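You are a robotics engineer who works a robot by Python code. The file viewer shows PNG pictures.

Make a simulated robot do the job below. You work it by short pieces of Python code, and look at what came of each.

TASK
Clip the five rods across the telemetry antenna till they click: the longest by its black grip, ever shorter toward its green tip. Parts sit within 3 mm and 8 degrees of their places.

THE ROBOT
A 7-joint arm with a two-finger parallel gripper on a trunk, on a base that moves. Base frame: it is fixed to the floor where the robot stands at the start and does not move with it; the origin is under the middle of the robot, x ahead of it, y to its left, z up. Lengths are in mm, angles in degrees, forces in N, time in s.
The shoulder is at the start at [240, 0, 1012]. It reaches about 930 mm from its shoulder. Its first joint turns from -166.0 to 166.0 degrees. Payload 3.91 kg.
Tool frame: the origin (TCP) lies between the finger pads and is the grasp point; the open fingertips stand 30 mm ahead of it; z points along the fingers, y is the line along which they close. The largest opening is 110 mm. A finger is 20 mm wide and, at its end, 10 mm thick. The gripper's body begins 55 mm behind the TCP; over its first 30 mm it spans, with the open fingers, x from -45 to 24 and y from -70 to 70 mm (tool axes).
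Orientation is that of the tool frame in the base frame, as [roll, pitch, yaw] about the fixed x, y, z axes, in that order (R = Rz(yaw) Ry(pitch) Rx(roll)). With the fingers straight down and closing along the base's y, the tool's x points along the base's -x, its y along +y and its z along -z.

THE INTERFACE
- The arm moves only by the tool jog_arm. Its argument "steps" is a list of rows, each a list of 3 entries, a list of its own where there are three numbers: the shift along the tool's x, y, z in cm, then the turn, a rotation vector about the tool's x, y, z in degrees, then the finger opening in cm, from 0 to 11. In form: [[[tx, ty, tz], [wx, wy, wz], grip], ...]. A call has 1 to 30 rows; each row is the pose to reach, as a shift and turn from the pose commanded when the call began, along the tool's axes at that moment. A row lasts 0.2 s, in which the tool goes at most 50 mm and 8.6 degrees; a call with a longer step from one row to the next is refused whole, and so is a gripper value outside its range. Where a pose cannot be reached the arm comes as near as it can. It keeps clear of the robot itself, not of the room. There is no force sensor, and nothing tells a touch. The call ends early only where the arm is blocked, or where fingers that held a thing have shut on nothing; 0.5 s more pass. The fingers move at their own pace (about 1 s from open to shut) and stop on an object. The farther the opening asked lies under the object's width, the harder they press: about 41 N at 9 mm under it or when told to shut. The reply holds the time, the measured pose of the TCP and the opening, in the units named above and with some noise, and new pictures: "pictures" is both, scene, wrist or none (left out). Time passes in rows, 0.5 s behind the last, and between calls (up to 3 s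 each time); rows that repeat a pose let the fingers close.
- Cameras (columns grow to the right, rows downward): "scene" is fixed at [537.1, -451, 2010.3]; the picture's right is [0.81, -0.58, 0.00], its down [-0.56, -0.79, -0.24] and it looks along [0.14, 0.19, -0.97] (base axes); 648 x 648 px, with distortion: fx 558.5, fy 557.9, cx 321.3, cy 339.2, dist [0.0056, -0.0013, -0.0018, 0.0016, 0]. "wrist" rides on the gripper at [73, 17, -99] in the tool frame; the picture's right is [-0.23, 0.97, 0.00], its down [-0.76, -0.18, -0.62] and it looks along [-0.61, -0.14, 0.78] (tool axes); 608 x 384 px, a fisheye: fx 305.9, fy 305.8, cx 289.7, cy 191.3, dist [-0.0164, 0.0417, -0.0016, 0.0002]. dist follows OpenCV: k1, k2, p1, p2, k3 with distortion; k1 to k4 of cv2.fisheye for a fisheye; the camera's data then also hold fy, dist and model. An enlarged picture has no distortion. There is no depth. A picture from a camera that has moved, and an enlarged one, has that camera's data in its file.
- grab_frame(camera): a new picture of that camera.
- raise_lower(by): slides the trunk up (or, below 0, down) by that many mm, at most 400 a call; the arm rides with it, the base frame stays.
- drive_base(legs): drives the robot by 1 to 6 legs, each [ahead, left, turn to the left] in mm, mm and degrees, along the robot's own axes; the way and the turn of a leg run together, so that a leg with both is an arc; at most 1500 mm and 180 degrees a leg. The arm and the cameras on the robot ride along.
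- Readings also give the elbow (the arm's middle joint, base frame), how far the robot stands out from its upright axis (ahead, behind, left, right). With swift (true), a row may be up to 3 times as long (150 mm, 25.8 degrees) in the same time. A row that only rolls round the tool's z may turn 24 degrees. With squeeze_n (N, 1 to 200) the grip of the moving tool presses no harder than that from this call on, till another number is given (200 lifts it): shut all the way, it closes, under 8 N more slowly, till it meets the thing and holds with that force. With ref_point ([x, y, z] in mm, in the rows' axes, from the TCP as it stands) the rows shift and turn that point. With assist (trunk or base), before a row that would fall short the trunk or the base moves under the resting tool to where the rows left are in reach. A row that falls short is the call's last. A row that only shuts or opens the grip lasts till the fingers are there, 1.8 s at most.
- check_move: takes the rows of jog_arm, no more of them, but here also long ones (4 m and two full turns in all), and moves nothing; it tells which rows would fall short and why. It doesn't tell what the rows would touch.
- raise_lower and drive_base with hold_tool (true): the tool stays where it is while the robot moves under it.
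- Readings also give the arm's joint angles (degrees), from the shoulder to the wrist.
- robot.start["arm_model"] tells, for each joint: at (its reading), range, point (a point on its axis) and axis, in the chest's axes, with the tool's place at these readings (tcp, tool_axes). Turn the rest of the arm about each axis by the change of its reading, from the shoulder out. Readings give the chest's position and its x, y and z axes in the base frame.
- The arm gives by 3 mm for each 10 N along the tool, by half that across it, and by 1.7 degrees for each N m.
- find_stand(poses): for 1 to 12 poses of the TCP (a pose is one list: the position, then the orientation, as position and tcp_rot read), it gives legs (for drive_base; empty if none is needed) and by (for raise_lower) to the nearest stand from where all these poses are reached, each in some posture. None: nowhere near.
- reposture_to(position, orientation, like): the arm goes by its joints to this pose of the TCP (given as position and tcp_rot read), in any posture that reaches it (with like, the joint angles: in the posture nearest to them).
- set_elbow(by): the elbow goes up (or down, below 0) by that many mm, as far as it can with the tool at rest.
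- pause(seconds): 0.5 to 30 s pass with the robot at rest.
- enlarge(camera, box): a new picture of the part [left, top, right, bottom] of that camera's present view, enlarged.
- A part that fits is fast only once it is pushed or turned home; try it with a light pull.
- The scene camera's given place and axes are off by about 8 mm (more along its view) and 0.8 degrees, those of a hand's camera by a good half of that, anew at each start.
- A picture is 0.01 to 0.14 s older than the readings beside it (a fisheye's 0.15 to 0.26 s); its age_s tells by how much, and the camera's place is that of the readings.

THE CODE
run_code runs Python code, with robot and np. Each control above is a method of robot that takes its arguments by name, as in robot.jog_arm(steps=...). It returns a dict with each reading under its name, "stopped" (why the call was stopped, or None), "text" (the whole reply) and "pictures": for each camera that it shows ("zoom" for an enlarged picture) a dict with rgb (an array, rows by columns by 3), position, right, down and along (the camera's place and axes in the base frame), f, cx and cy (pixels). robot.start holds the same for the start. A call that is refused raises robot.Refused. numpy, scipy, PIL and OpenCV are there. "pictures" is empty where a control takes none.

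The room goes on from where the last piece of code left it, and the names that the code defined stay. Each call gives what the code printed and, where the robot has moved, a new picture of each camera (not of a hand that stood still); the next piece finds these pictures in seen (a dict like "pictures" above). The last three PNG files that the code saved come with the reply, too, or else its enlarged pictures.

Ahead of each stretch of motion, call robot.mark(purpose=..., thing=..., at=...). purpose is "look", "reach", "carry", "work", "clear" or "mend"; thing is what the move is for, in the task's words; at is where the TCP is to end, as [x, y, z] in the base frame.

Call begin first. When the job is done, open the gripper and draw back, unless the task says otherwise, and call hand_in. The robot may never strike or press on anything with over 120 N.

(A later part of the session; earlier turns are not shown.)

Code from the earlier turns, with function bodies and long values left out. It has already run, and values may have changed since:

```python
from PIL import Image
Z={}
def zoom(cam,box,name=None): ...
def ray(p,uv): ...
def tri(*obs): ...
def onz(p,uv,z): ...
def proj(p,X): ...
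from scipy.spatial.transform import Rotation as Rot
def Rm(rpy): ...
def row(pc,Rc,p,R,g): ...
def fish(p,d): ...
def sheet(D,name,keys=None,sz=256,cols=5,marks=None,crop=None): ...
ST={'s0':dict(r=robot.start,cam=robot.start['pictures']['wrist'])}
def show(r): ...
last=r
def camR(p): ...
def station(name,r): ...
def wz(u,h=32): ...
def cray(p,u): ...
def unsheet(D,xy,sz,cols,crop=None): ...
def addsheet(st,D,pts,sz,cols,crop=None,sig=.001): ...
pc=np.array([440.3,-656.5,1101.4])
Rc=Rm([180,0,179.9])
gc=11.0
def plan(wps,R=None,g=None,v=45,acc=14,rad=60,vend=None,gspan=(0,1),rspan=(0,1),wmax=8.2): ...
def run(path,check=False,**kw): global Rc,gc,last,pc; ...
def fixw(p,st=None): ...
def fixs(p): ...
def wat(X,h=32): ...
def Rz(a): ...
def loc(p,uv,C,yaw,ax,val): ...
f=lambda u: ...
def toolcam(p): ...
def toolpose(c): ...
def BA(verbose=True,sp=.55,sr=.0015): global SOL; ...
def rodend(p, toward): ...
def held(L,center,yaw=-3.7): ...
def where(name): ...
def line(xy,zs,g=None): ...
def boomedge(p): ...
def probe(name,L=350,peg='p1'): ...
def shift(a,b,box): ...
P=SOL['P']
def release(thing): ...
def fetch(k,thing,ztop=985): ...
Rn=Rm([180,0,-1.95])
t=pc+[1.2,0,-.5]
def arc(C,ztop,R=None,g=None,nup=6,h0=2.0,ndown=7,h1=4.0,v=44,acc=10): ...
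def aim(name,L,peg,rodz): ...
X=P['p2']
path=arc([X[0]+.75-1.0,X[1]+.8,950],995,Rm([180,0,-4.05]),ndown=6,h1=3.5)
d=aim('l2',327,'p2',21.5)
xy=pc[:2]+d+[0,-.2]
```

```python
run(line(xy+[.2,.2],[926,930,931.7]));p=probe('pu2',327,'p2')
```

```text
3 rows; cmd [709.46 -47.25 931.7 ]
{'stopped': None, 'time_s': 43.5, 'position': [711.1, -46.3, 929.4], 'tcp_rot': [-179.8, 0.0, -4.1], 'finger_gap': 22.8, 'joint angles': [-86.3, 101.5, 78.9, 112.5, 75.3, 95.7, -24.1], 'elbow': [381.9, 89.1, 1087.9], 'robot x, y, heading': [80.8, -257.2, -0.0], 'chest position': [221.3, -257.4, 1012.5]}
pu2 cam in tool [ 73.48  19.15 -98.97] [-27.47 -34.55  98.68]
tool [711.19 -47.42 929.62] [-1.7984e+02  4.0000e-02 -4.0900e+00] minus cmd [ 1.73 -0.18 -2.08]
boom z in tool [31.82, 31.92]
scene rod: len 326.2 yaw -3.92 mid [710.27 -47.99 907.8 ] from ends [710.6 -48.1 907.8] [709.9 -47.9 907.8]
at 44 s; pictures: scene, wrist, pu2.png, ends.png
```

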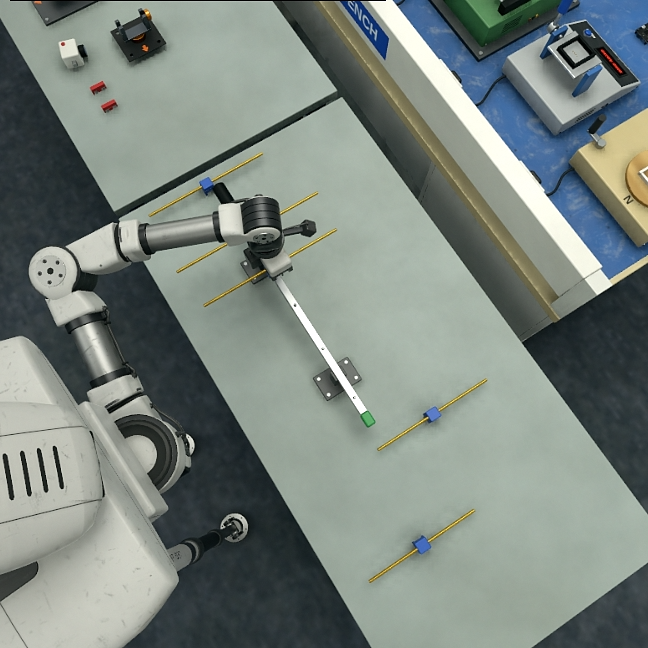

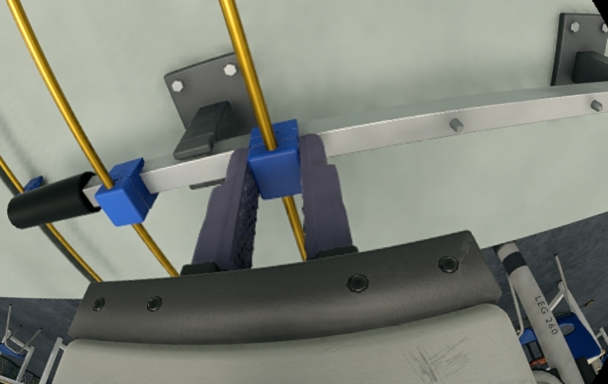

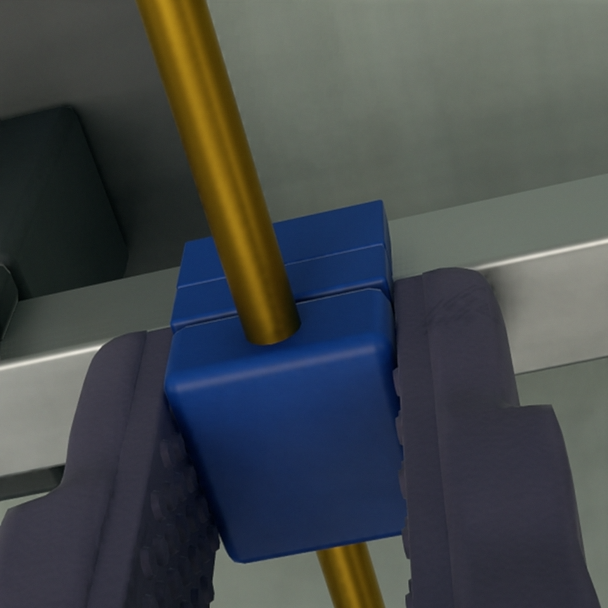

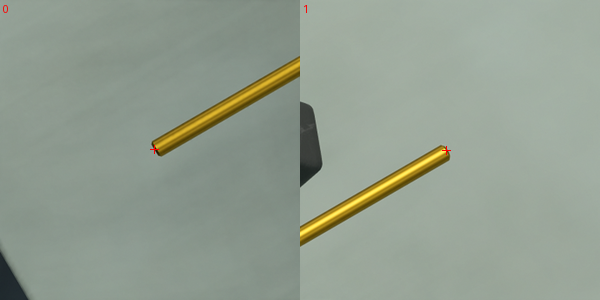

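```python
q=toolcam(Z['hovB'])
print([ (loc(q,u,np.zeros(3),0,0,9.5)-[0,25,0]).round(1) for u in [(440,192),(467,266),(498,268),(525,345),(582,480),(603,490)]])
q=toolcam(Z['fr'])
print([ (loc(q,u,np.zeros(3),0,0,9.5)-[0,55,0]).round(1) for u in [(175,122),(240,210),(292,212),(365,303),(410,350),(510,468),(535,470)]])
qs=fixs(Z['cE'])
print([onz(qs,u,z).round(1) for u,z in [((355,330),885),((502,252),885),((420,254),898)]])
q=fixw(Z['w2'],'s0');print(loc(q,(512,305),P['p1'],-3.97,0,0)+P['p1'])
p=wat([726,185,885],45);Image.fromarray(p['rgb']).save('gend.png');Z['gend']=p
m=held(302,np.array([716,230.6,843.]),-3.6)
```

```text
[array([ 9.5, 10. , 27.4]), array([ 9.5, 10.3,  3.1]), array([ 9.5, 14.5,  1. ]), array([  9.5,  14.2, -17.5]), array([  9.5,  14.6, -41.3]), array([  9.5,  16.3, -43. ])]
[array([ 9.5, 10. , 27.9]), array([9.5, 9.8, 3.6]), array([ 9.5, 14.7,  1.1]), array([  9.5,  14.4, -17.3]), array([  9.5,  14.8, -25.2]), array([  9.5,  14.9, -41.2]), array([  9.5,  16.4, -41.8])]
[array([713.5, 190. , 885. ]), array([741.2, 187.8, 885. ]), array([727.7, 188. , 898. ])]
[716.78484087 199.87433494 890.2563369 ]
scene rod: len 302.4 yaw -3.53 mid [716.09 230.87 843.  ] from ends [715.9 230.7 843. ] [716.3 231.  843. ]
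at 44 s; pictures: gend.png, ends.png
```

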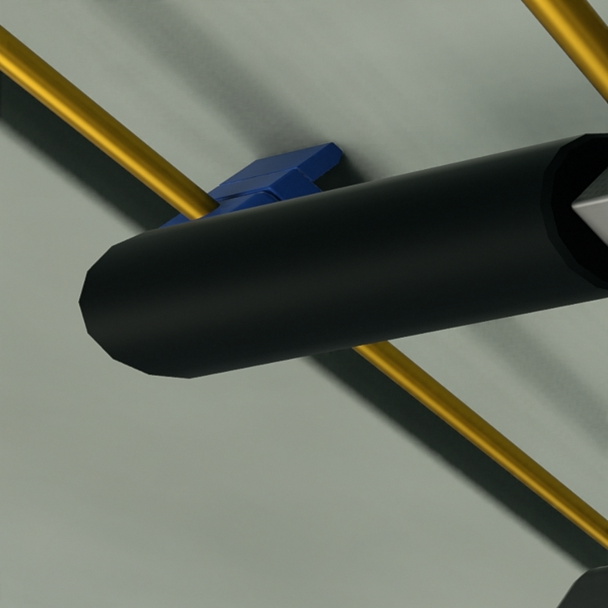

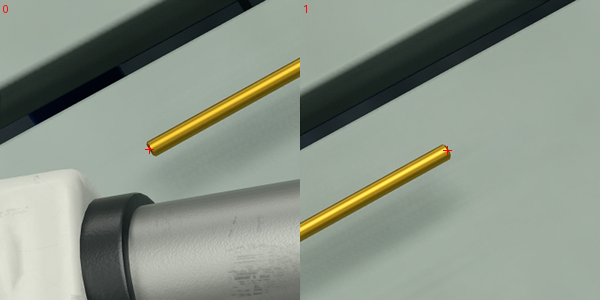

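```python
def release(thing,g=4.2):
    robot.mark(purpose='clear',thing=thing,at=[float(v) for v in pc+[1,-.5,-.5]])
    run([(pc-[0,0,1.0],Rc,g)]*3)
robot.mark(purpose='clear',thing='the second longest rod',at=[711,-47.4,931])
run([(pc.copy(),Rc,3.6)])
robot.mark(purpose='reach',thing='the third longest rod',at=[716,231,865])
path=arc([716.0-1.2,231+.9,938],978,Rm([180,0,-3.6]),nup=5,h0=2.5,ndown=5,h1=2.5)
run(path,check=True);p,R=where('hE')
z=zoom('wrist',[205,50,365,210],'hE');print(proj(fixw(z),[716,230.8,848.2]))
```

```text
1 rows; cmd [709.46 -47.25 931.7 ]
{'stopped': None, 'time_s': 44.3, 'position': [709.8, -49.8, 931.1], 'tcp_rot': [-179.8, 0.0, -4.1], 'finger_gap': 36.3, 'joint angles': [-86.3, 101.7, 78.6, 112.5, 75.0, 95.9, -24.1], 'elbow': [377.3, 89.3, 1091.8], 'robot x, y, heading': [80.8, -257.3, -0.0], 'chest position': [221.1, -257.4, 1011.6]}
16 rows; cmd [714.8 231.9 938. ]
{'stopped': None, 'time_s': 47.9, 'position': [715.9, 230.3, 936.8], 'tcp_rot': [-179.9, 0.1, -3.7], 'finger_gap': 36.3, 'joint angles': [-84.9, 101.3, 85.8, 66.1, 81.2, 98.5, 21.3], 'elbow': [387.3, 88.4, 1084.1], 'robot x, y, heading': [80.8, -257.2, -0.0], 'chest position': [221.1, -257.3, 1011.4]}
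hE cam in tool [ 74.31  17.36 -99.56] [-27.55 -34.42  98.64]
tool [716.46 229.9  937.29] [-1.80e+02  1.30e-01 -3.65e+00] minus cmd [ 1.66 -2.   -0.71]
hE (608, 608, 3) {'position': array([ 789.1,  208. , 1036.2]), 'right': array([-2.870e-01, -9.579e-01,  7.000e-04]), 'down': array([-0.7476,  0.2245,  0.625 ]), 'along': array([-0.5989,  0.1788, -0.7806]), 'f': 1049.2, 'cx': 322.8, 'cy': 540.0, 'age_s': 0.19}
[288.83624147 263.64526881]
at 48 s; pictures: scene, wrist, hE.png
```

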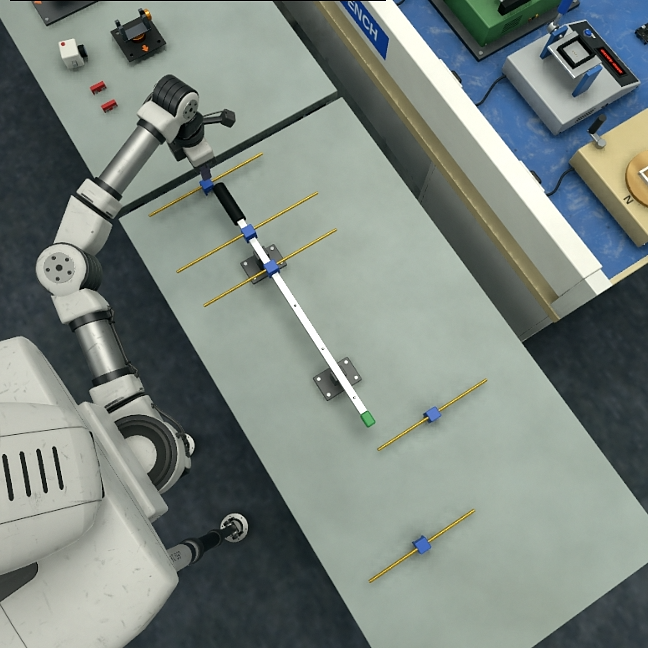

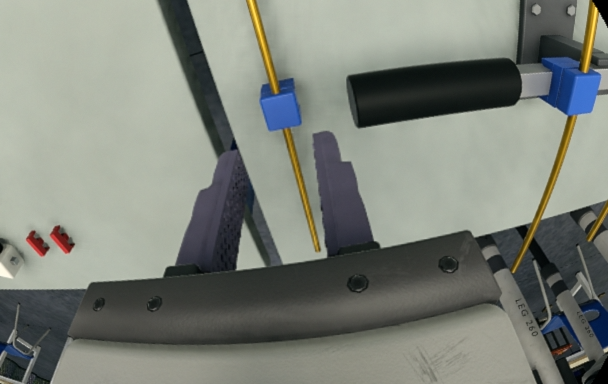

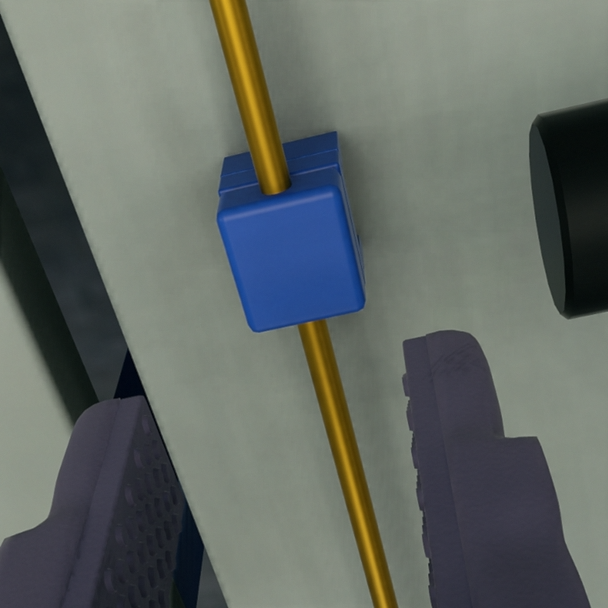

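```python
q=toolcam(Z['hE']);c=onz(q,(294.6,262.9),p[2]-848.2);ge=onz(q,(533,122),p[2]-880);print(c,ge)
assert ge[1]>38
d=R@np.r_[c[:2]-[0.3,-.3],0];print(d)
path=plan([[pc[0]+d[0],pc[1]+d[1],865.7]],v=20,acc=8);path.append((path[-1][0],Rc,0.0))
run(path);p,R=where('gE');zoom('wrist',[215,80,345,210],'gE');m=held(302,np.array([716,230.6,843.]),-3.6);inh=m-p;print(inh)
```

```text
[-0.75627683 -0.20496458 89.08917266] [25.72422769 42.77535994 57.28917266]
[-1.06017982 -0.02766755  0.00239593]
8 rows; cmd [713.74 231.87 865.7 ]
{'stopped': None, 'time_s': 50.2, 'position': [714.3, 229.5, 864.2], 'tcp_rot': [180.0, 0.1, -3.7], 'finger_gap': 22.8, 'joint angles': [-86.4, 96.0, 89.3, 69.9, 84.6, 92.8, 19.9], 'elbow': [378.2, 96.1, 1048.5], 'robot x, y, heading': [80.8, -257.2, -0.0], 'chest position': [221.0, -257.3, 1011.4]}
gE cam in tool [ 72.73  16.23 -99.43] [-27.42 -34.48  98.79]
tool [714.2  229.87 864.59] [ 1.7994e+02  1.0000e-01 -3.7300e+00] minus cmd [ 0.46 -2.   -1.11]
gE (608, 608, 3) {'position': array([786. , 208.6, 963.5]), 'right': array([-0.2899, -0.957 ,  0.0012]), 'down': array([-0.7475,  0.2271,  0.6241]), 'along': array([-0.5975,  0.1801, -0.7814]), 'f': 1340.8, 'cx': 350.8, 'cy': 523.3, 'age_s': 0.17}
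scene rod: len 302.4 yaw -3.53 mid [716.09 230.88 843.  ] from ends [715.9 230.7 843. ] [716.3 231.  843. ]
[  1.89252964   1.00691786 -21.59470295]
at 50 s; pictures: scene, wrist, gE.png, ends.png
```

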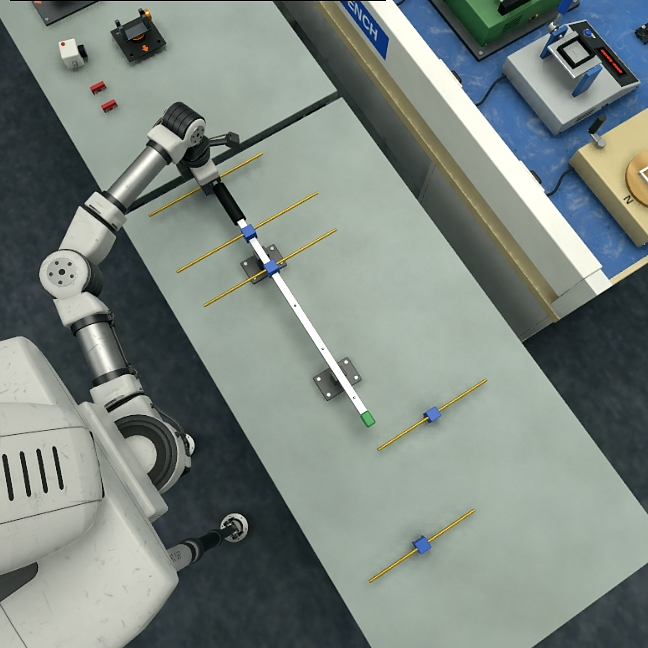

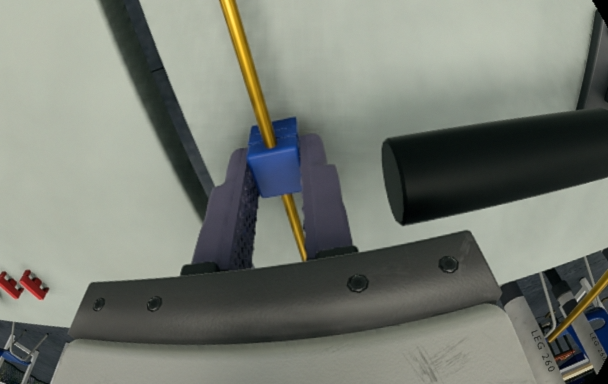

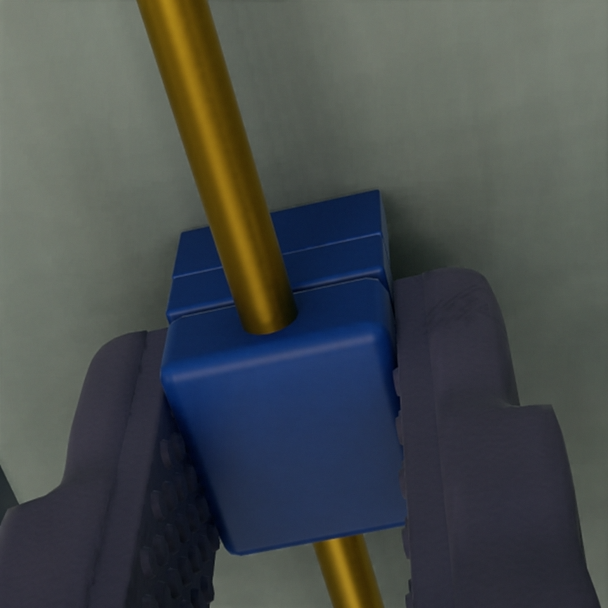

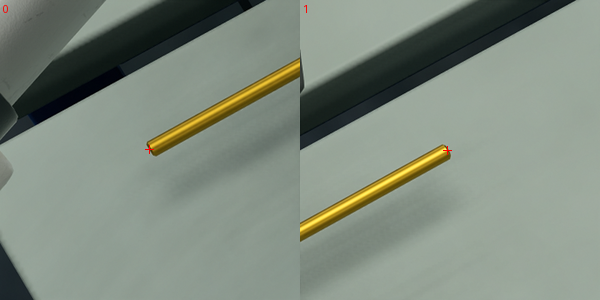

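```python
X=P['p3'];robot.mark(purpose='carry',thing='the third longest rod',at=[float(X[0]),float(X[1]),929])
path=arc([X[0]-.8-1.4,X[1]+.6,950],997,Rm([180,0,-4.05]),nup=7,h0=4.5,ndown=5,h1=3)
run(path,check=True);d=aim('l3',302,'p3',21.6)
```

```text
21 rows; cmd [ 701.76 -141.91  950.  ]
{'stopped': None, 'time_s': 54.8, 'position': [701.7, -143.0, 948.9], 'tcp_rot': [-179.8, 0.1, -4.1], 'finger_gap': 22.8, 'joint angles': [-80.8, 110.0, 78.3, 119.6, 67.1, 90.0, -36.8], 'elbow': [410.4, 67.7, 1139.6], 'robot x, y, heading': [80.8, -257.2, -0.0], 'chest position': [221.1, -257.3, 1011.4]}
l3 cam in tool [ 74.31  19.08 -98.6 ] [-27.39 -34.48  98.74]
tool [ 702.29 -144.11  948.87] [-1.7985e+02  9.0000e-02 -4.1100e+00] minus cmd [ 0.54 -2.2  -1.13]
scene rod: len 302.6 yaw -4.09 mid [ 704.29 -143.26  927.27] from ends [ 704.  -142.9  927.3] [ 704.5 -143.6  927.3]
peg minus rod [-0.33  0.76]
l3 (608, 608, 3) {'position': array([ 774.6, -167.7, 1047.3]), 'right': array([-0.2958, -0.9552, -0.0028]), 'down': array([-0.7465,  0.2294,  0.6246]), 'along': array([-0.596 ,  0.1868, -0.7809]), 'f': 1340.8, 'cx': 350.8, 'cy': 523.3, 'age_s': 0.195}
at 55 s; pictures: scene, wrist, ends.png, l3.png
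```

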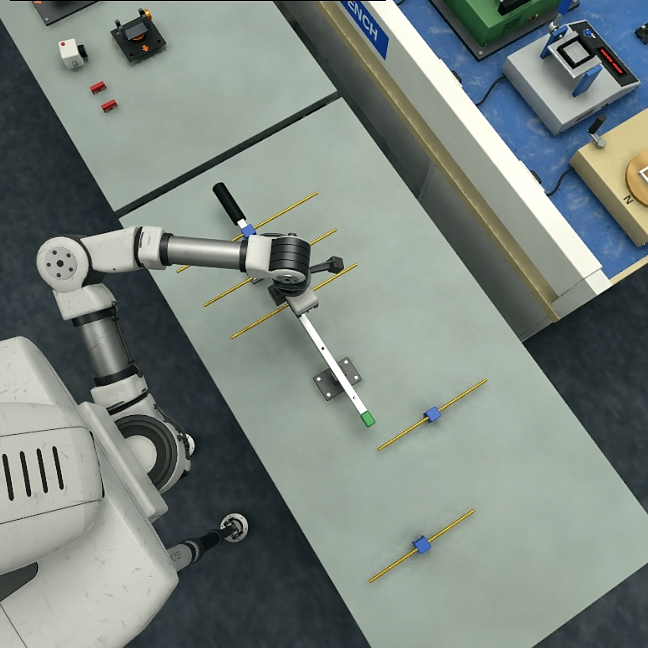

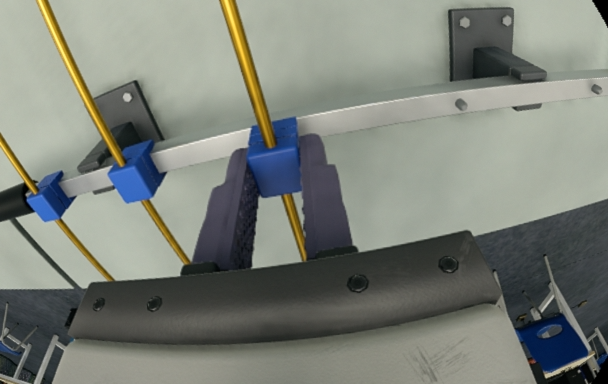

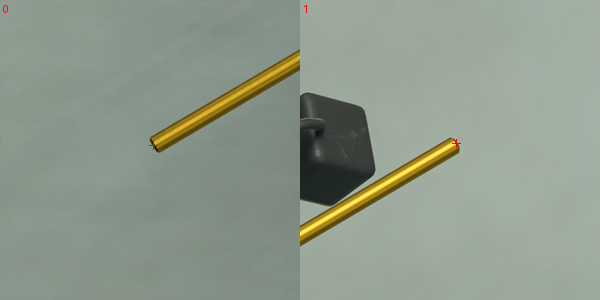

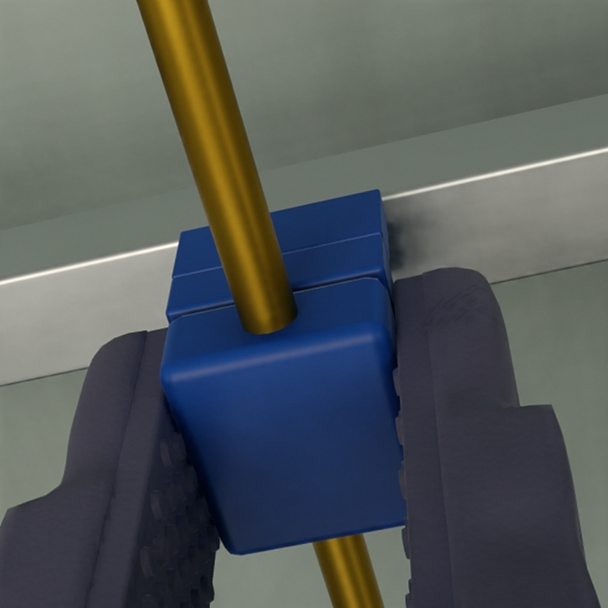

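```python
def seat(peg,L,thing,d,hover,zs=929.4):
    X=SOL['P'][peg];robot.mark(purpose='work',thing=thing,at=[float(X[0]),float(X[1]),zs])
    r=ST[hover];off=(toolpose(r['cam'])[0][2]+r['r']['position'][2])/2-pc[2];off=(off-.7)/2
    xy=pc[:2]+d+[0,-.3]
    run(line(xy,zs+np.array([17.5,12.5,7.5,2.5,-3.5,-9.5])));p=probe('pr'+peg,L,peg);print('peg',X.round(2))
    if abs(p[2]-zs)<1.6:
        zp=(p[2]*2+zs)/3-off+1.4
        run(line(xy,[zs-3.5,zs+.5,zp]));p=probe('pu'+peg,L,peg)
seat('p3',302,'the third longest rod',d,'l3')
```

```text
6 rows; cmd [ 701.42 -141.45  919.9 ]
{'stopped': None, 'time_s': 56.3, 'position': [703.2, -142.0, 928.4], 'tcp_rot': [180.0, 0.0, -3.9], 'finger_gap': 22.8, 'joint angles': [-80.6, 108.6, 80.8, 120.7, 69.4, 88.2, -37.3], 'elbow': [412.0, 68.2, 1133.0], 'robot x, y, heading': [80.8, -257.2, -0.0], 'chest position': [220.2, -258.1, 1011.8]}
prp3 cam in tool [ 74.12  18.3  -99.  ] [-27.35 -34.57  98.84]
tool [ 703.73 -142.6   928.6 ] [179.97   0.    -3.97] minus cmd [ 2.31 -1.15  8.7 ]
boom z in tool [34.2, 34.47]
scene rod: len 302.3 yaw -4.06 mid [ 703.7  -142.77  907.8 ] from ends [ 703.6 -142.5  907.8] [ 703.8 -143.1  907.8]
peg [ 703.96 -142.51  898.99]
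3 rows; cmd [ 701.42 -141.45  931.18]
{'stopped': None, 'time_s': 57.1, 'position': [703.2, -142.0, 928.4], 'tcp_rot': [180.0, 0.0, -3.9], 'finger_gap': 22.8, 'joint angles': [-80.8, 108.8, 80.5, 120.9, 69.2, 88.2, -37.3], 'elbow': [408.4, 70.8, 1133.1], 'robot x, y, heading': [80.9, -257.2, -0.0], 'chest position': [221.7, -258.0, 1010.7]}
pup3 cam in tool [ 74.32  18.29 -98.9 ] [-27.4  -34.62  98.83]
tool [ 703.79 -142.59  928.58] [ 1.7997e+02  3.0000e-02 -3.9700e+00] minus cmd [ 2.36 -1.14 -2.6 ]
boom z in tool [34.2, 34.4]
scene rod: len 302.2 yaw -4.08 mid [ 703.7  -142.76  907.8 ] from ends [ 703.6 -142.4  907.8] [ 703.8 -143.1  907.8]
at 57 s; pictures: scene, wrist, prp3.png, pup3.png, ends.png
```

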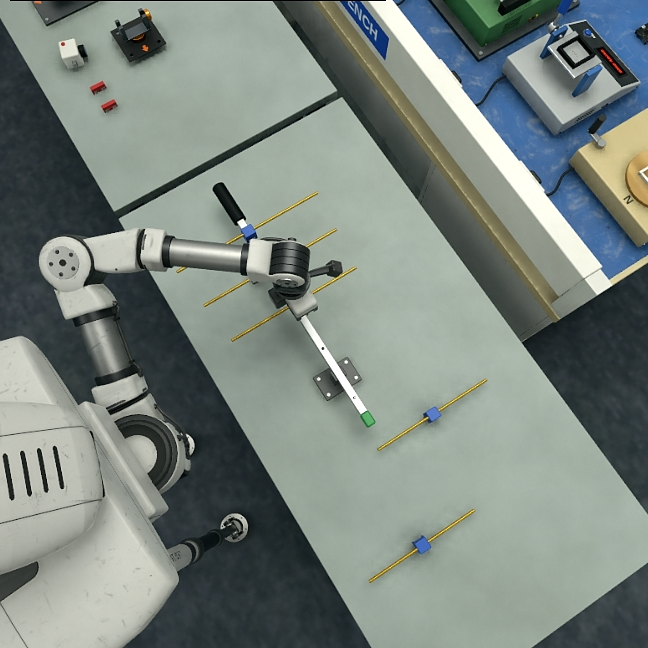

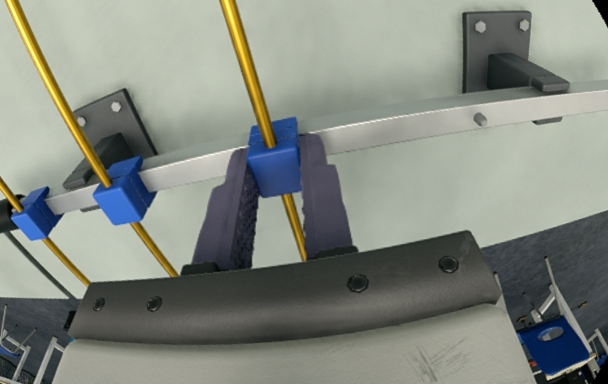

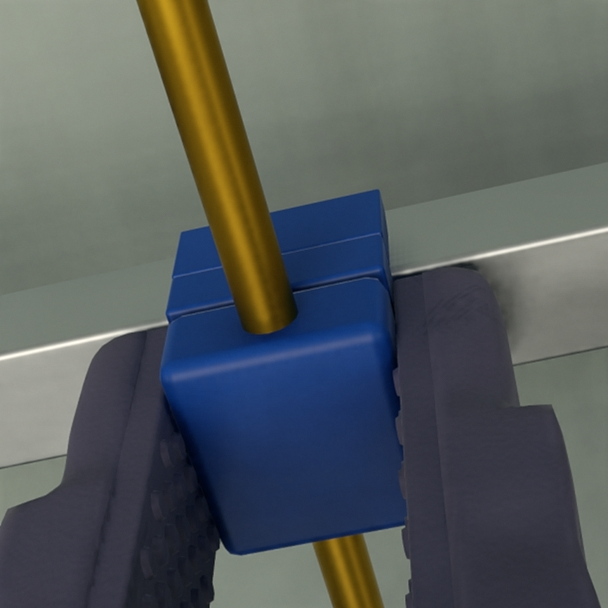

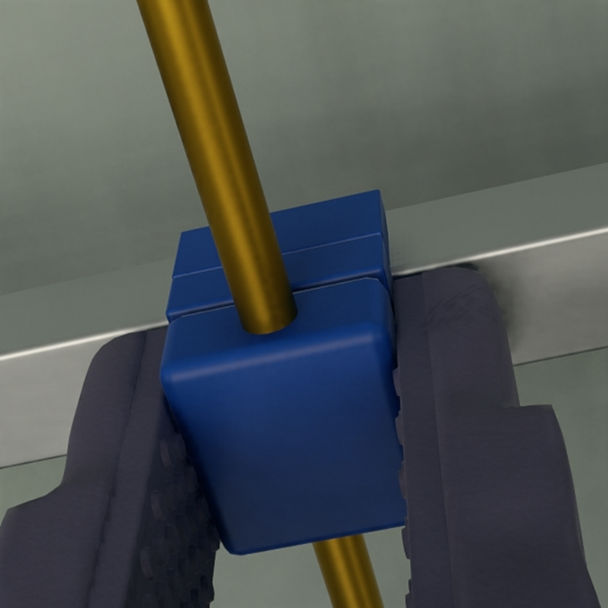

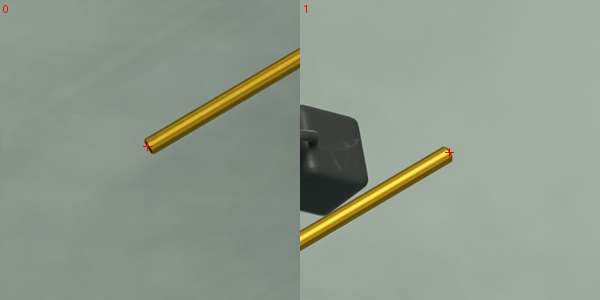

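```python
m=held(278,np.array([807.5,-493.5,843.]),-4.0)
robot.mark(purpose='clear',thing='the third longest rod',at=[703,-142.5,930])
run([(pc.copy(),Rc,4.6)])
robot.mark(purpose='reach',thing='the fourth longest rod',at=[807,-493.5,865])
path=arc([m[0]-.3-.8,m[1]+1.1,865.5],972,Rm([180,0,-4.0]),nup=4,h0=2.3,ndown=9,h1=5.5)
run(path,check=True);p,R=where('hA');zoom('wrist',[215,80,345,210],'hA');m=held(278,m,-4.0);print(m-p)
```

```text
scene rod: len 278.7 yaw -3.96 mid [ 807.68 -493.36  843.  ] from ends [ 807.3 -493.4  843. ] [ 808.1 -493.3  843. ]
1 rows; cmd [ 701.42 -141.45  931.18]
{'stopped': None, 'time_s': 58.1, 'position': [700.9, -143.7, 931.4], 'tcp_rot': [180.0, 0.0, -4.0], 'finger_gap': 45.9, 'joint angles': [-80.8, 108.9, 80.2, 120.8, 68.8, 88.4, -37.3], 'elbow': [411.7, 71.1, 1134.5], 'robot x, y, heading': [80.8, -257.2, -0.0], 'chest position': [221.3, -258.1, 1011.2]}
21 rows; cmd [ 806.58 -492.26  865.5 ]
{'stopped': None, 'time_s': 62.6, 'position': [805.2, -493.9, 865.2], 'tcp_rot': [-179.9, 0.1, -4.0], 'finger_gap': 45.9, 'joint angles': [-21.3, 104.7, 95.5, 94.1, 75.6, 83.8, -67.3], 'elbow': [658.9, -167.2, 1101.2], 'robot x, y, heading': [80.8, -257.2, -0.0], 'chest position': [221.0, -258.8, 1012.7]}
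hA cam in tool [ 74.41  17.07 -97.06] [-27.39 -34.65  98.77]
tool [ 805.86 -493.87  864.48] [-1.799e+02  1.400e-01 -4.050e+00] minus cmd [-0.72 -1.61 -1.02]
hA (608, 608, 3) {'position': array([ 878.4, -516.3,  962.1]), 'right': array([-0.2955, -0.9553, -0.0023]), 'down': array([-0.7456,  0.2291,  0.6258]), 'along': array([-0.5974,  0.1866, -0.7799]), 'f': 1340.8, 'cx': 350.8, 'cy': 523.3, 'age_s': 0.182}
scene rod: len 278.7 yaw -3.96 mid [ 807.68 -493.36  843.  ] from ends [ 807.3 -493.4  843. ] [ 808.1 -493.3  843. ]
[  1.82721065   0.50944051 -21.47840731]
at 63 s; pictures: scene, wrist, hA.png, ends.png
```

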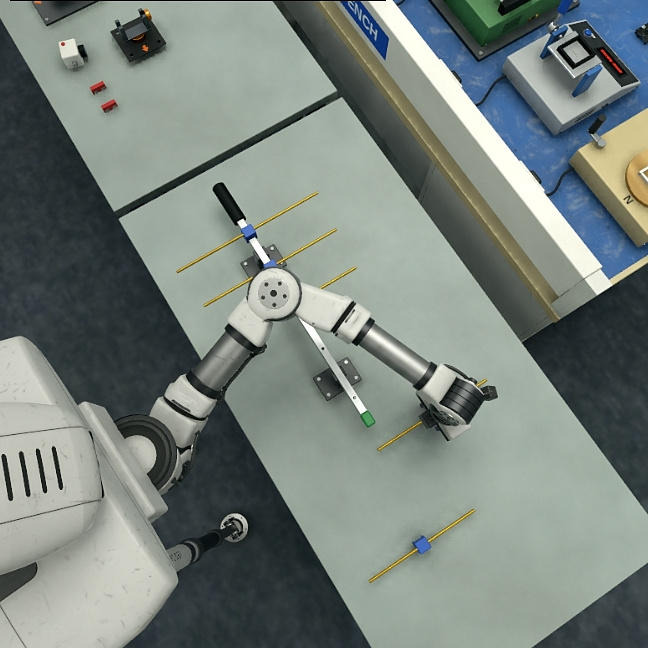

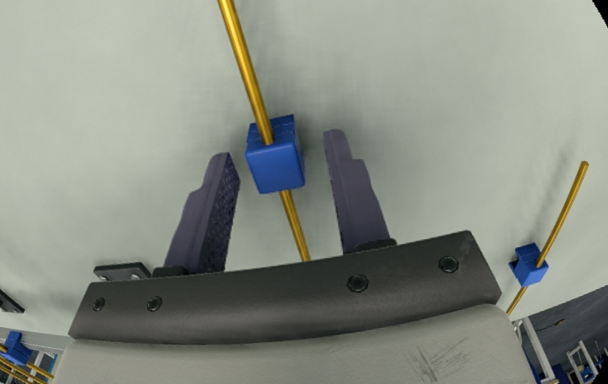

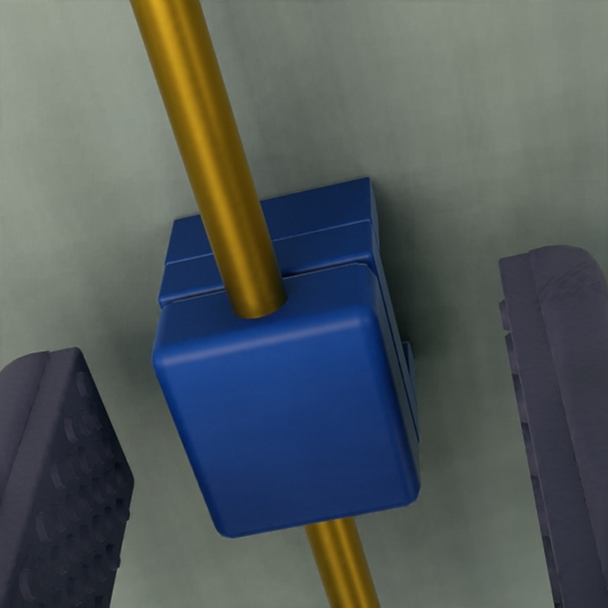

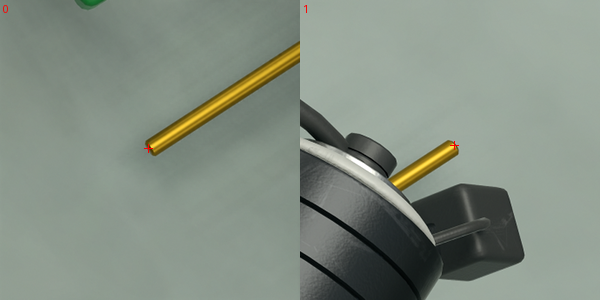

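```python
run([(pc.copy(),Rc,0.0)]);p,R=where('gA');zoom('wrist',[215,80,345,210],'gA');m=held(278,m,-4.0);print(m-p)
assert 22<last['finger_gap']<24.5 and abs((m-p)[0])<4
X=P['p4'];robot.mark(purpose='carry',thing='the fourth longest rod',at=[float(X[0]),float(X[1]),929])
path=arc([X[0]-1.8-1.4,X[1]+.4,950],990,Rm([180,0,-4.05]),nup=6,h0=3,ndown=5,h1=3)
run(path,check=True);d=aim('l4',278,'p4',21.5)
```

```text
1 rows; cmd [ 806.58 -492.26  865.5 ]
{'stopped': None, 'time_s': 63.6, 'position': [805.2, -493.8, 865.4], 'tcp_rot': [-179.9, 0.1, -4.0], 'finger_gap': 23.0, 'joint angles': [-21.3, 104.7, 95.4, 94.1, 75.6, 83.8, -67.3], 'elbow': [658.9, -167.2, 1101.2], 'robot x, y, heading': [80.8, -257.2, -0.0], 'chest position': [220.9, -258.8, 1012.7]}
gA cam in tool [ 74.42  17.07 -96.96] [-27.39 -34.63  98.77]
tool [ 805.87 -493.79  864.62] [-1.7991e+02  1.3000e-01 -4.0500e+00] minus cmd [-0.71 -1.53 -0.88]
gA (608, 608, 3) {'position': array([ 878.4, -516.2,  962.2]), 'right': array([-0.2954, -0.9554, -0.0021]), 'down': array([-0.7457,  0.2292,  0.6256]), 'along': array([-0.5972,  0.1864, -0.7801]), 'f': 1340.8, 'cx': 350.8, 'cy': 523.3, 'age_s': 0.18}
scene rod: len 278.8 yaw -4.17 mid [ 807.59 -494.27  843.  ] from ends [ 807.2 -493.8  843. ] [ 807.9 -494.7  843. ]
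[  1.72528098  -0.48549204 -21.61794532]
17 rows; cmd [ 693.15 -251.75  950.  ]
{'stopped': None, 'time_s': 67.3, 'position': [693.2, -253.0, 948.8], 'tcp_rot': [-179.9, 0.0, -4.0], 'finger_gap': 23.0, 'joint angles': [-66.2, 104.1, 73.6, 124.3, 69.1, 95.1, -57.1], 'elbow': [491.1, 44.9, 1109.5], 'robot x, y, heading': [80.8, -257.2, -0.0], 'chest position': [221.0, -258.8, 1012.6]}
l4 cam in tool [ 72.37  16.92 -98.13] [-27.42 -34.54  98.84]
tool [ 692.88 -252.9   948.57] [-1.7996e+02  2.0000e-02 -4.0600e+00] minus cmd [-0.27 -1.16 -1.43]
scene rod: len 278.6 yaw -4.11 mid [ 695.35 -251.94  927.07] from ends [ 695.1 -251.5  927.1] [ 695.6 -252.3  927.1]
peg minus rod [ 1.   -0.21]
l4 (608, 608, 3) {'position': array([ 764.2, -275.1, 1046.9]), 'right': array([-0.296 , -0.9552, -0.0011]), 'down': array([-0.747 ,  0.2308,  0.6236]), 'along': array([-0.5954,  0.1853, -0.7818]), 'f': 1340.8, 'cx': 350.8, 'cy': 523.3, 'age_s': 0.174}
at 67 s; pictures: scene, wrist, gA.png, ends.png, l4.png
```

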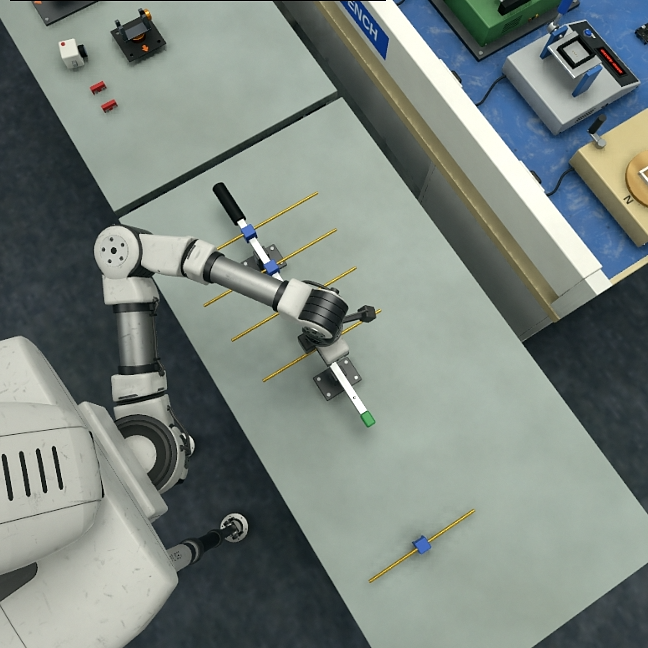

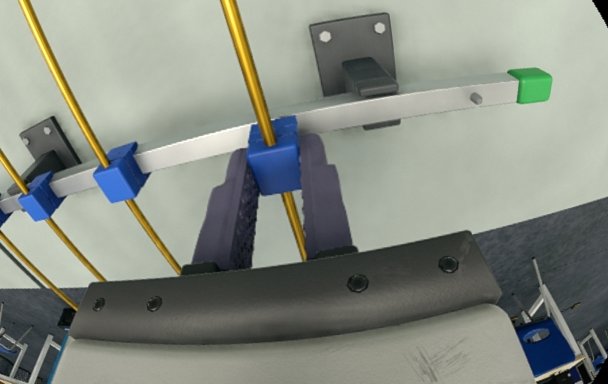

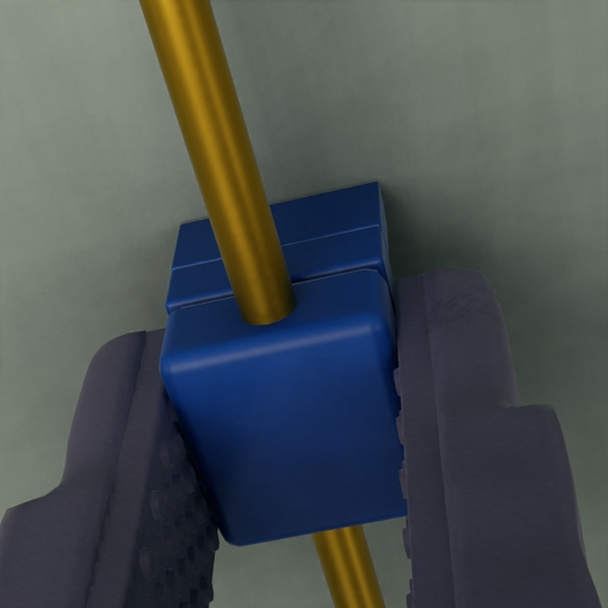

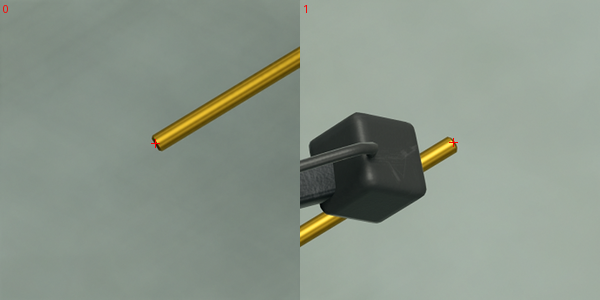

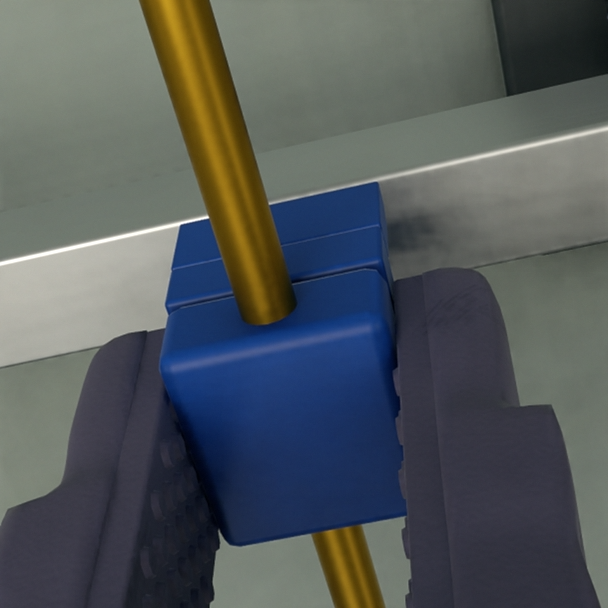

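```python
seat('p4',278,'the fourth longest rod',d+[.2,0],'l4',929.2)
```

```text
6 rows; cmd [ 694.35 -252.25  919.7 ]
{'stopped': None, 'time_s': 68.7, 'position': [693.6, -252.1, 928.5], 'tcp_rot': [-179.9, -0.1, -3.9], 'finger_gap': 23.0, 'joint angles': [-65.9, 102.9, 76.4, 125.4, 71.8, 93.4, -57.6], 'elbow': [494.3, 46.8, 1100.8], 'robot x, y, heading': [80.9, -257.1, -0.0], 'chest position': [219.8, -258.3, 1012.8]}
prp4 cam in tool [ 74.45  17.52 -99.5 ] [-27.39 -34.53  98.74]
tool [ 694.3  -252.39  928.95] [-1.7993e+02 -9.0000e-02 -3.9200e+00] minus cmd [-0.04 -0.14  9.25]
boom z in tool [36.22, 36.29]
scene rod: len 278.2 yaw -4.03 mid [ 696.09 -252.46  907.8 ] from ends [ 696.  -252.2  907.8] [ 696.2 -252.7  907.8]
peg [ 696.35 -252.15  898.96]
3 rows; cmd [ 694.35 -252.25  931.5 ]
{'stopped': None, 'time_s': 69.5, 'position': [693.6, -252.1, 928.5], 'tcp_rot': [-179.8, -0.2, -4.0], 'finger_gap': 23.0, 'joint angles': [-66.2, 103.1, 76.1, 125.5, 71.5, 93.5, -57.5], 'elbow': [496.5, 47.0, 1103.5], 'robot x, y, heading': [80.9, -257.3, -0.0], 'chest position': [221.4, -258.9, 1012.9]}
pup4 cam in tool [ 74.76  17.31 -99.3 ] [-27.57 -34.57  98.67]
tool [ 694.32 -252.38  928.93] [-1.7986e+02 -1.2000e-01 -3.9800e+00] minus cmd [-0.02 -0.12 -2.57]
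boom z in tool [36.23, 36.11]
scene rod: len 278.2 yaw -4.05 mid [ 696.09 -252.46  907.8 ] from ends [ 696.  -252.2  907.8] [ 696.2 -252.7  907.8]
at 70 s; pictures: scene, wrist, prp4.png, pup4.png, ends.png
```

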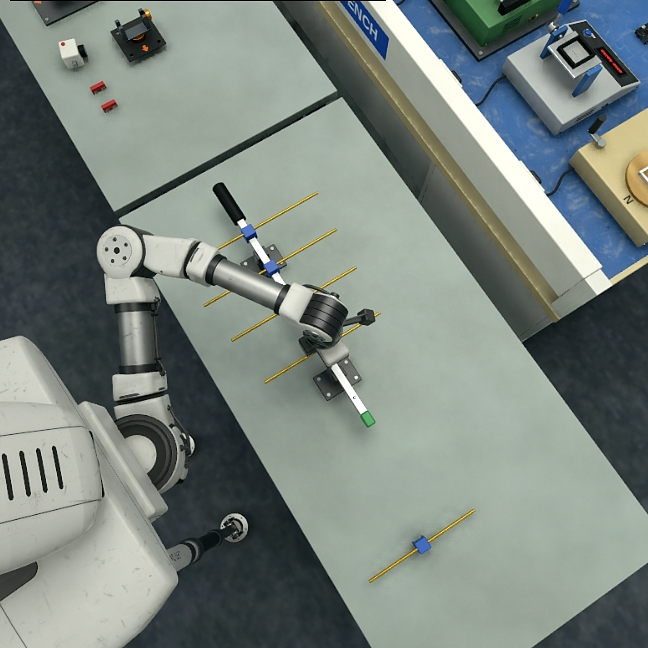

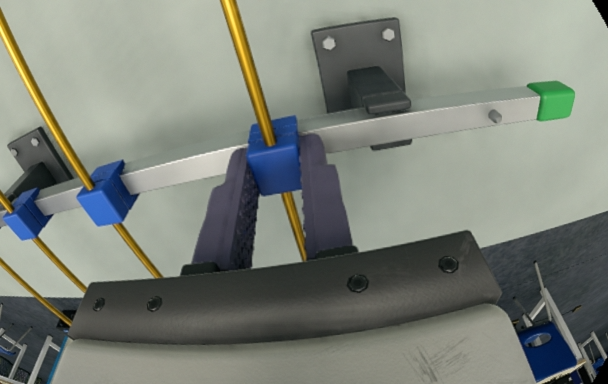

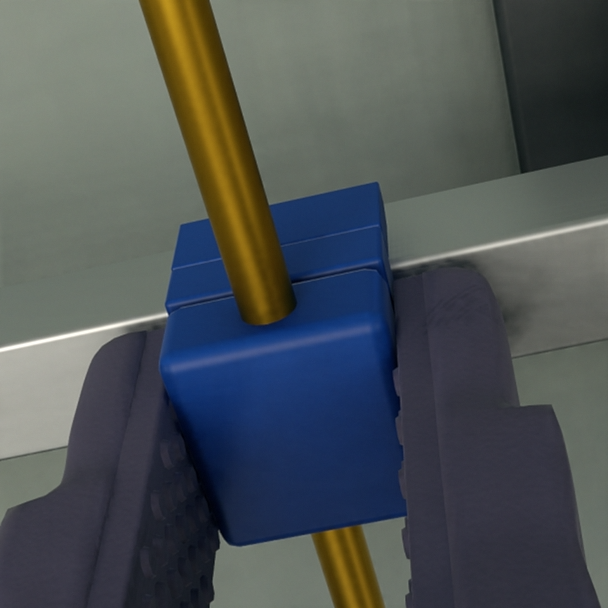

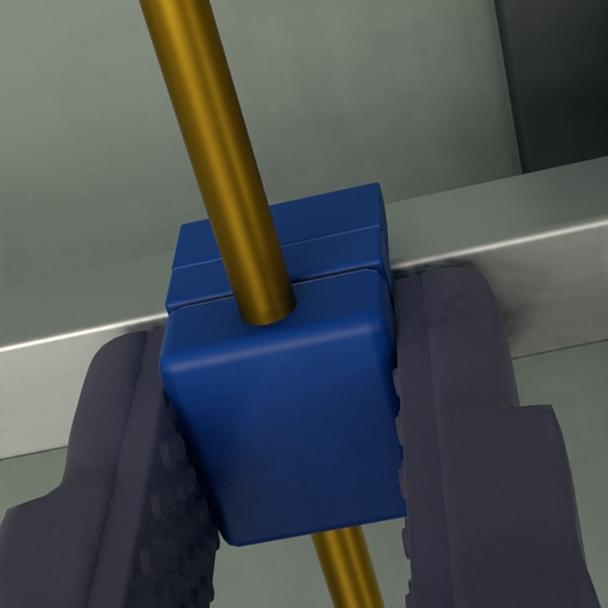

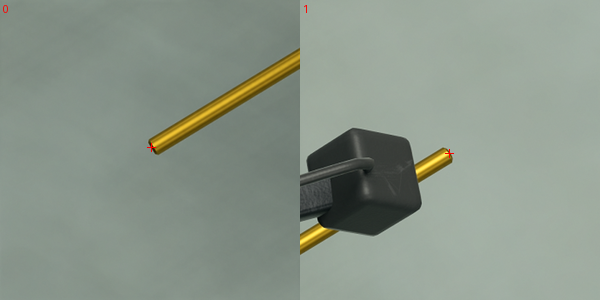

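```python
m=held(254,np.array([627,-684,843.]),-4.0)
robot.mark(purpose='clear',thing='the fourth longest rod',at=[694,-252.4,930])
run([(pc.copy(),Rc,4.6)])
robot.mark(purpose='reach',thing='the shortest rod',at=[627,-684,865])
path=arc([m[0]-.3,m[1]+1.6,865.7],972,Rm([180,0,-3.9]),nup=4,h0=2.3,ndown=9,h1=5.5)
run(path,check=True);p,R=where('hD');zoom('wrist',[215,80,345,210],'hD');m2=held(254,m,-4.0);print(m-p)
```

```text
scene rod: len 254.1 yaw -4.02 mid [ 626.95 -683.89  843.  ] from ends [ 626.9 -683.8  843. ] [ 627. -684.  843.]
1 rows; cmd [ 694.35 -252.25  931.5 ]
{'stopped': None, 'time_s': 70.5, 'position': [693.6, -254.2, 930.6], 'tcp_rot': [-179.8, -0.2, -4.0], 'finger_gap': 46.0, 'joint angles': [-66.1, 103.2, 76.0, 125.6, 71.3, 93.5, -57.8], 'elbow': [494.1, 46.2, 1101.7], 'robot x, y, heading': [80.8, -257.2, -0.0], 'chest position': [221.1, -259.1, 1013.3]}
23 rows; cmd [ 626.65 -682.29  865.7 ]
{'stopped': None, 'time_s': 75.4, 'position': [627.7, -683.5, 866.0], 'tcp_rot': [-179.7, -0.2, -4.0], 'finger_gap': 46.0, 'joint angles': [5.2, 103.6, 93.3, 97.4, 76.9, 85.3, -97.8], 'elbow': [665.9, -323.6, 1090.9], 'robot x, y, heading': [80.8, -257.2, -0.0], 'chest position': [221.5, -258.7, 1012.7]}
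hD cam in tool [ 73.77  18.81 -98.34] [-27.65 -34.5   98.81]
tool [ 627.88 -684.55  865.94] [-1.7983e+02 -1.1000e-01 -4.0300e+00] minus cmd [ 1.22 -2.25  0.24]
hD (608, 608, 3) {'position': array([ 699.6, -707.9,  964.5]), 'right': array([-0.2949, -0.9555, -0.0024]), 'down': array([-0.7479,  0.2293,  0.6229]), 'along': array([-0.5947,  0.1854, -0.7823]), 'f': 1340.8, 'cx': 350.8, 'cy': 523.3, 'age_s': 0.194}
scene rod: len 254.1 yaw -4.02 mid [ 626.95 -683.9   843.  ] from ends [ 626.9 -683.8  843. ] [ 627. -684.  843.]
[ -0.92165266   0.6513999  -22.93818829]
at 75 s; pictures: scene, wrist, hD.png, ends.png
```

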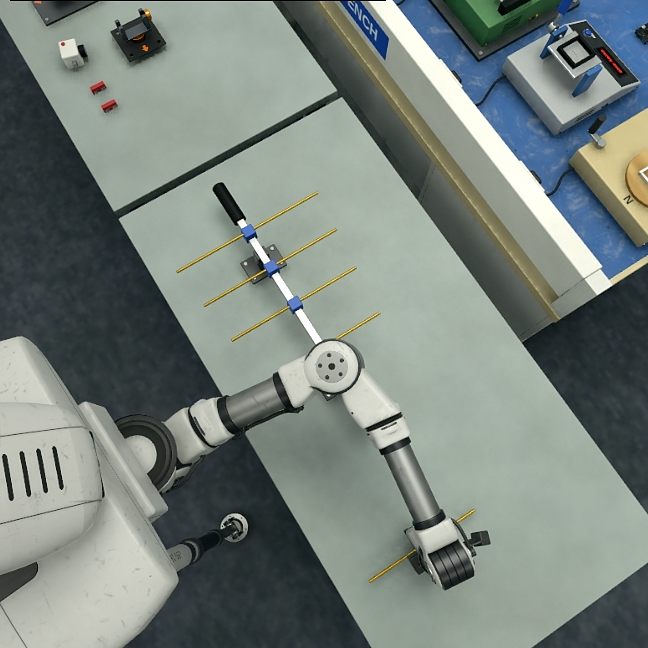

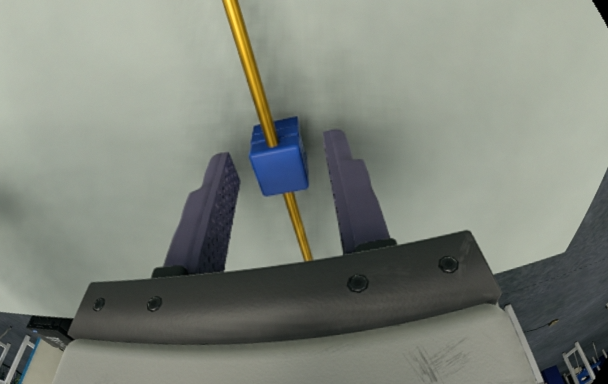

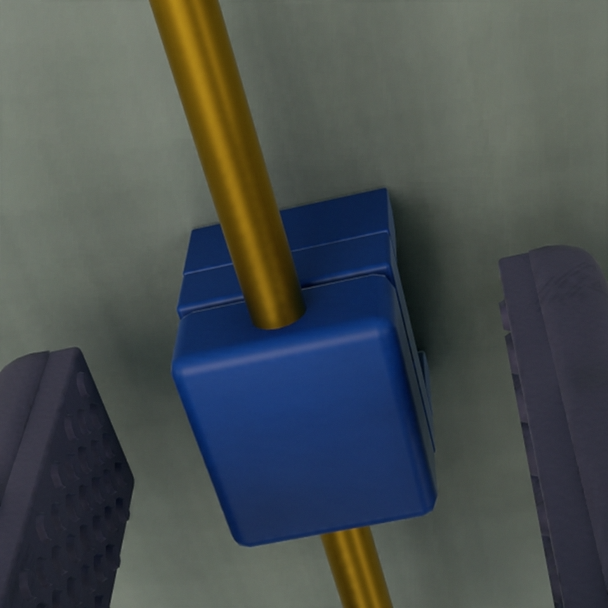

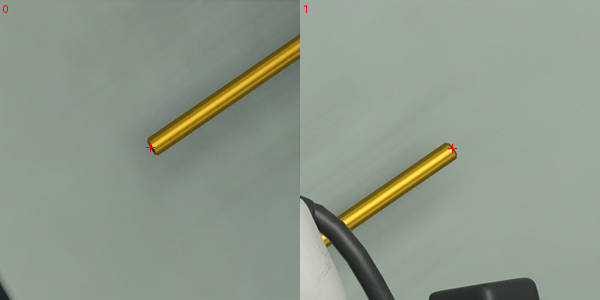

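```python
run([(pc.copy(),Rc,0.0)]);p,R=where('gD');zoom('wrist',[215,80,345,210],'gD');m=held(254,m,-4.0);print(m-p)
assert 22<last['finger_gap']<24.5 and abs((m-p)[0])<4
X=P['p5'];robot.mark(purpose='carry',thing='the shortest rod',at=[float(X[0]),float(X[1]),930])
path=arc([X[0]+.3-.8,X[1]+.2,951],990,Rm([180,0,-3.95]),nup=6,h0=2.5,ndown=5,h1=3)
run(path,check=True);d=aim('l5',254,'p5',22.7)
```

```text
1 rows; cmd [ 626.65 -682.29  865.7 ]
{'stopped': None, 'time_s': 76.4, 'position': [627.7, -683.4, 865.9], 'tcp_rot': [180.0, 0.1, -3.9], 'finger_gap': 22.8, 'joint angles': [5.0, 103.5, 93.2, 97.6, 76.9, 85.1, -97.7], 'elbow': [666.0, -324.3, 1095.3], 'robot x, y, heading': [80.8, -257.2, -0.0], 'chest position': [221.4, -258.7, 1012.7]}
gD cam in tool [ 73.18  17.35 -97.93] [-27.33 -34.52  98.88]
tool [ 627.84 -683.51  865.52] [ 1.7995e+02  8.0000e-02 -3.9800e+00] minus cmd [ 1.19 -1.22 -0.18]
gD (608, 608, 3) {'position': array([ 699.7, -705.7,  963.7]), 'right': array([-2.949e-01, -9.556e-01,  4.000e-04]), 'down': array([-0.7469,  0.2307,  0.6237]), 'along': array([-0.596 ,  0.1836, -0.7817]), 'f': 1340.8, 'cx': 350.8, 'cy': 523.3, 'age_s': 0.192}
scene rod: len 254.1 yaw -4.03 mid [ 627.   -683.39  843.  ] from ends [ 627.  -683.3  843. ] [ 627.  -683.4  843. ]
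[ -0.83702614   0.12369821 -22.52358543]
18 rows; cmd [ 687.2  -371.78  951.  ]
{'stopped': None, 'time_s': 80.4, 'position': [685.4, -373.4, 950.7], 'tcp_rot': [180.0, 0.1, -3.9], 'finger_gap': 22.8, 'joint angles': [-46.3, 102.7, 73.3, 122.1, 70.1, 96.9, -75.0], 'elbow': [586.7, -30.3, 1100.8], 'robot x, y, heading': [80.8, -257.2, -0.0], 'chest position': [221.5, -258.7, 1012.8]}
l5 cam in tool [ 75.03  18.13 -98.93] [-27.39 -34.5   98.89]
tool [ 686.42 -374.    950.83] [ 1.7993e+02  9.0000e-02 -3.9800e+00] minus cmd [-0.79 -2.22 -0.17]
scene rod: len nan yaw nan mid [nan nan nan] from ends [ 686.9 -373.3  928.1] [nan nan nan]
peg minus rod [nan nan]
l5 (608, 608, 3) {'position': array([ 759.2, -396.6, 1049.5]), 'right': array([-0.2948, -0.9555,  0.0013]), 'down': array([-0.7466,  0.2312,  0.6239]), 'along': array([-0.5964,  0.183 , -0.7815]), 'f': 1340.8, 'cx': 350.8, 'cy': 523.3, 'age_s': 0.169}
at 80 s; pictures: scene, wrist, gD.png, ends.png, l5.png
```

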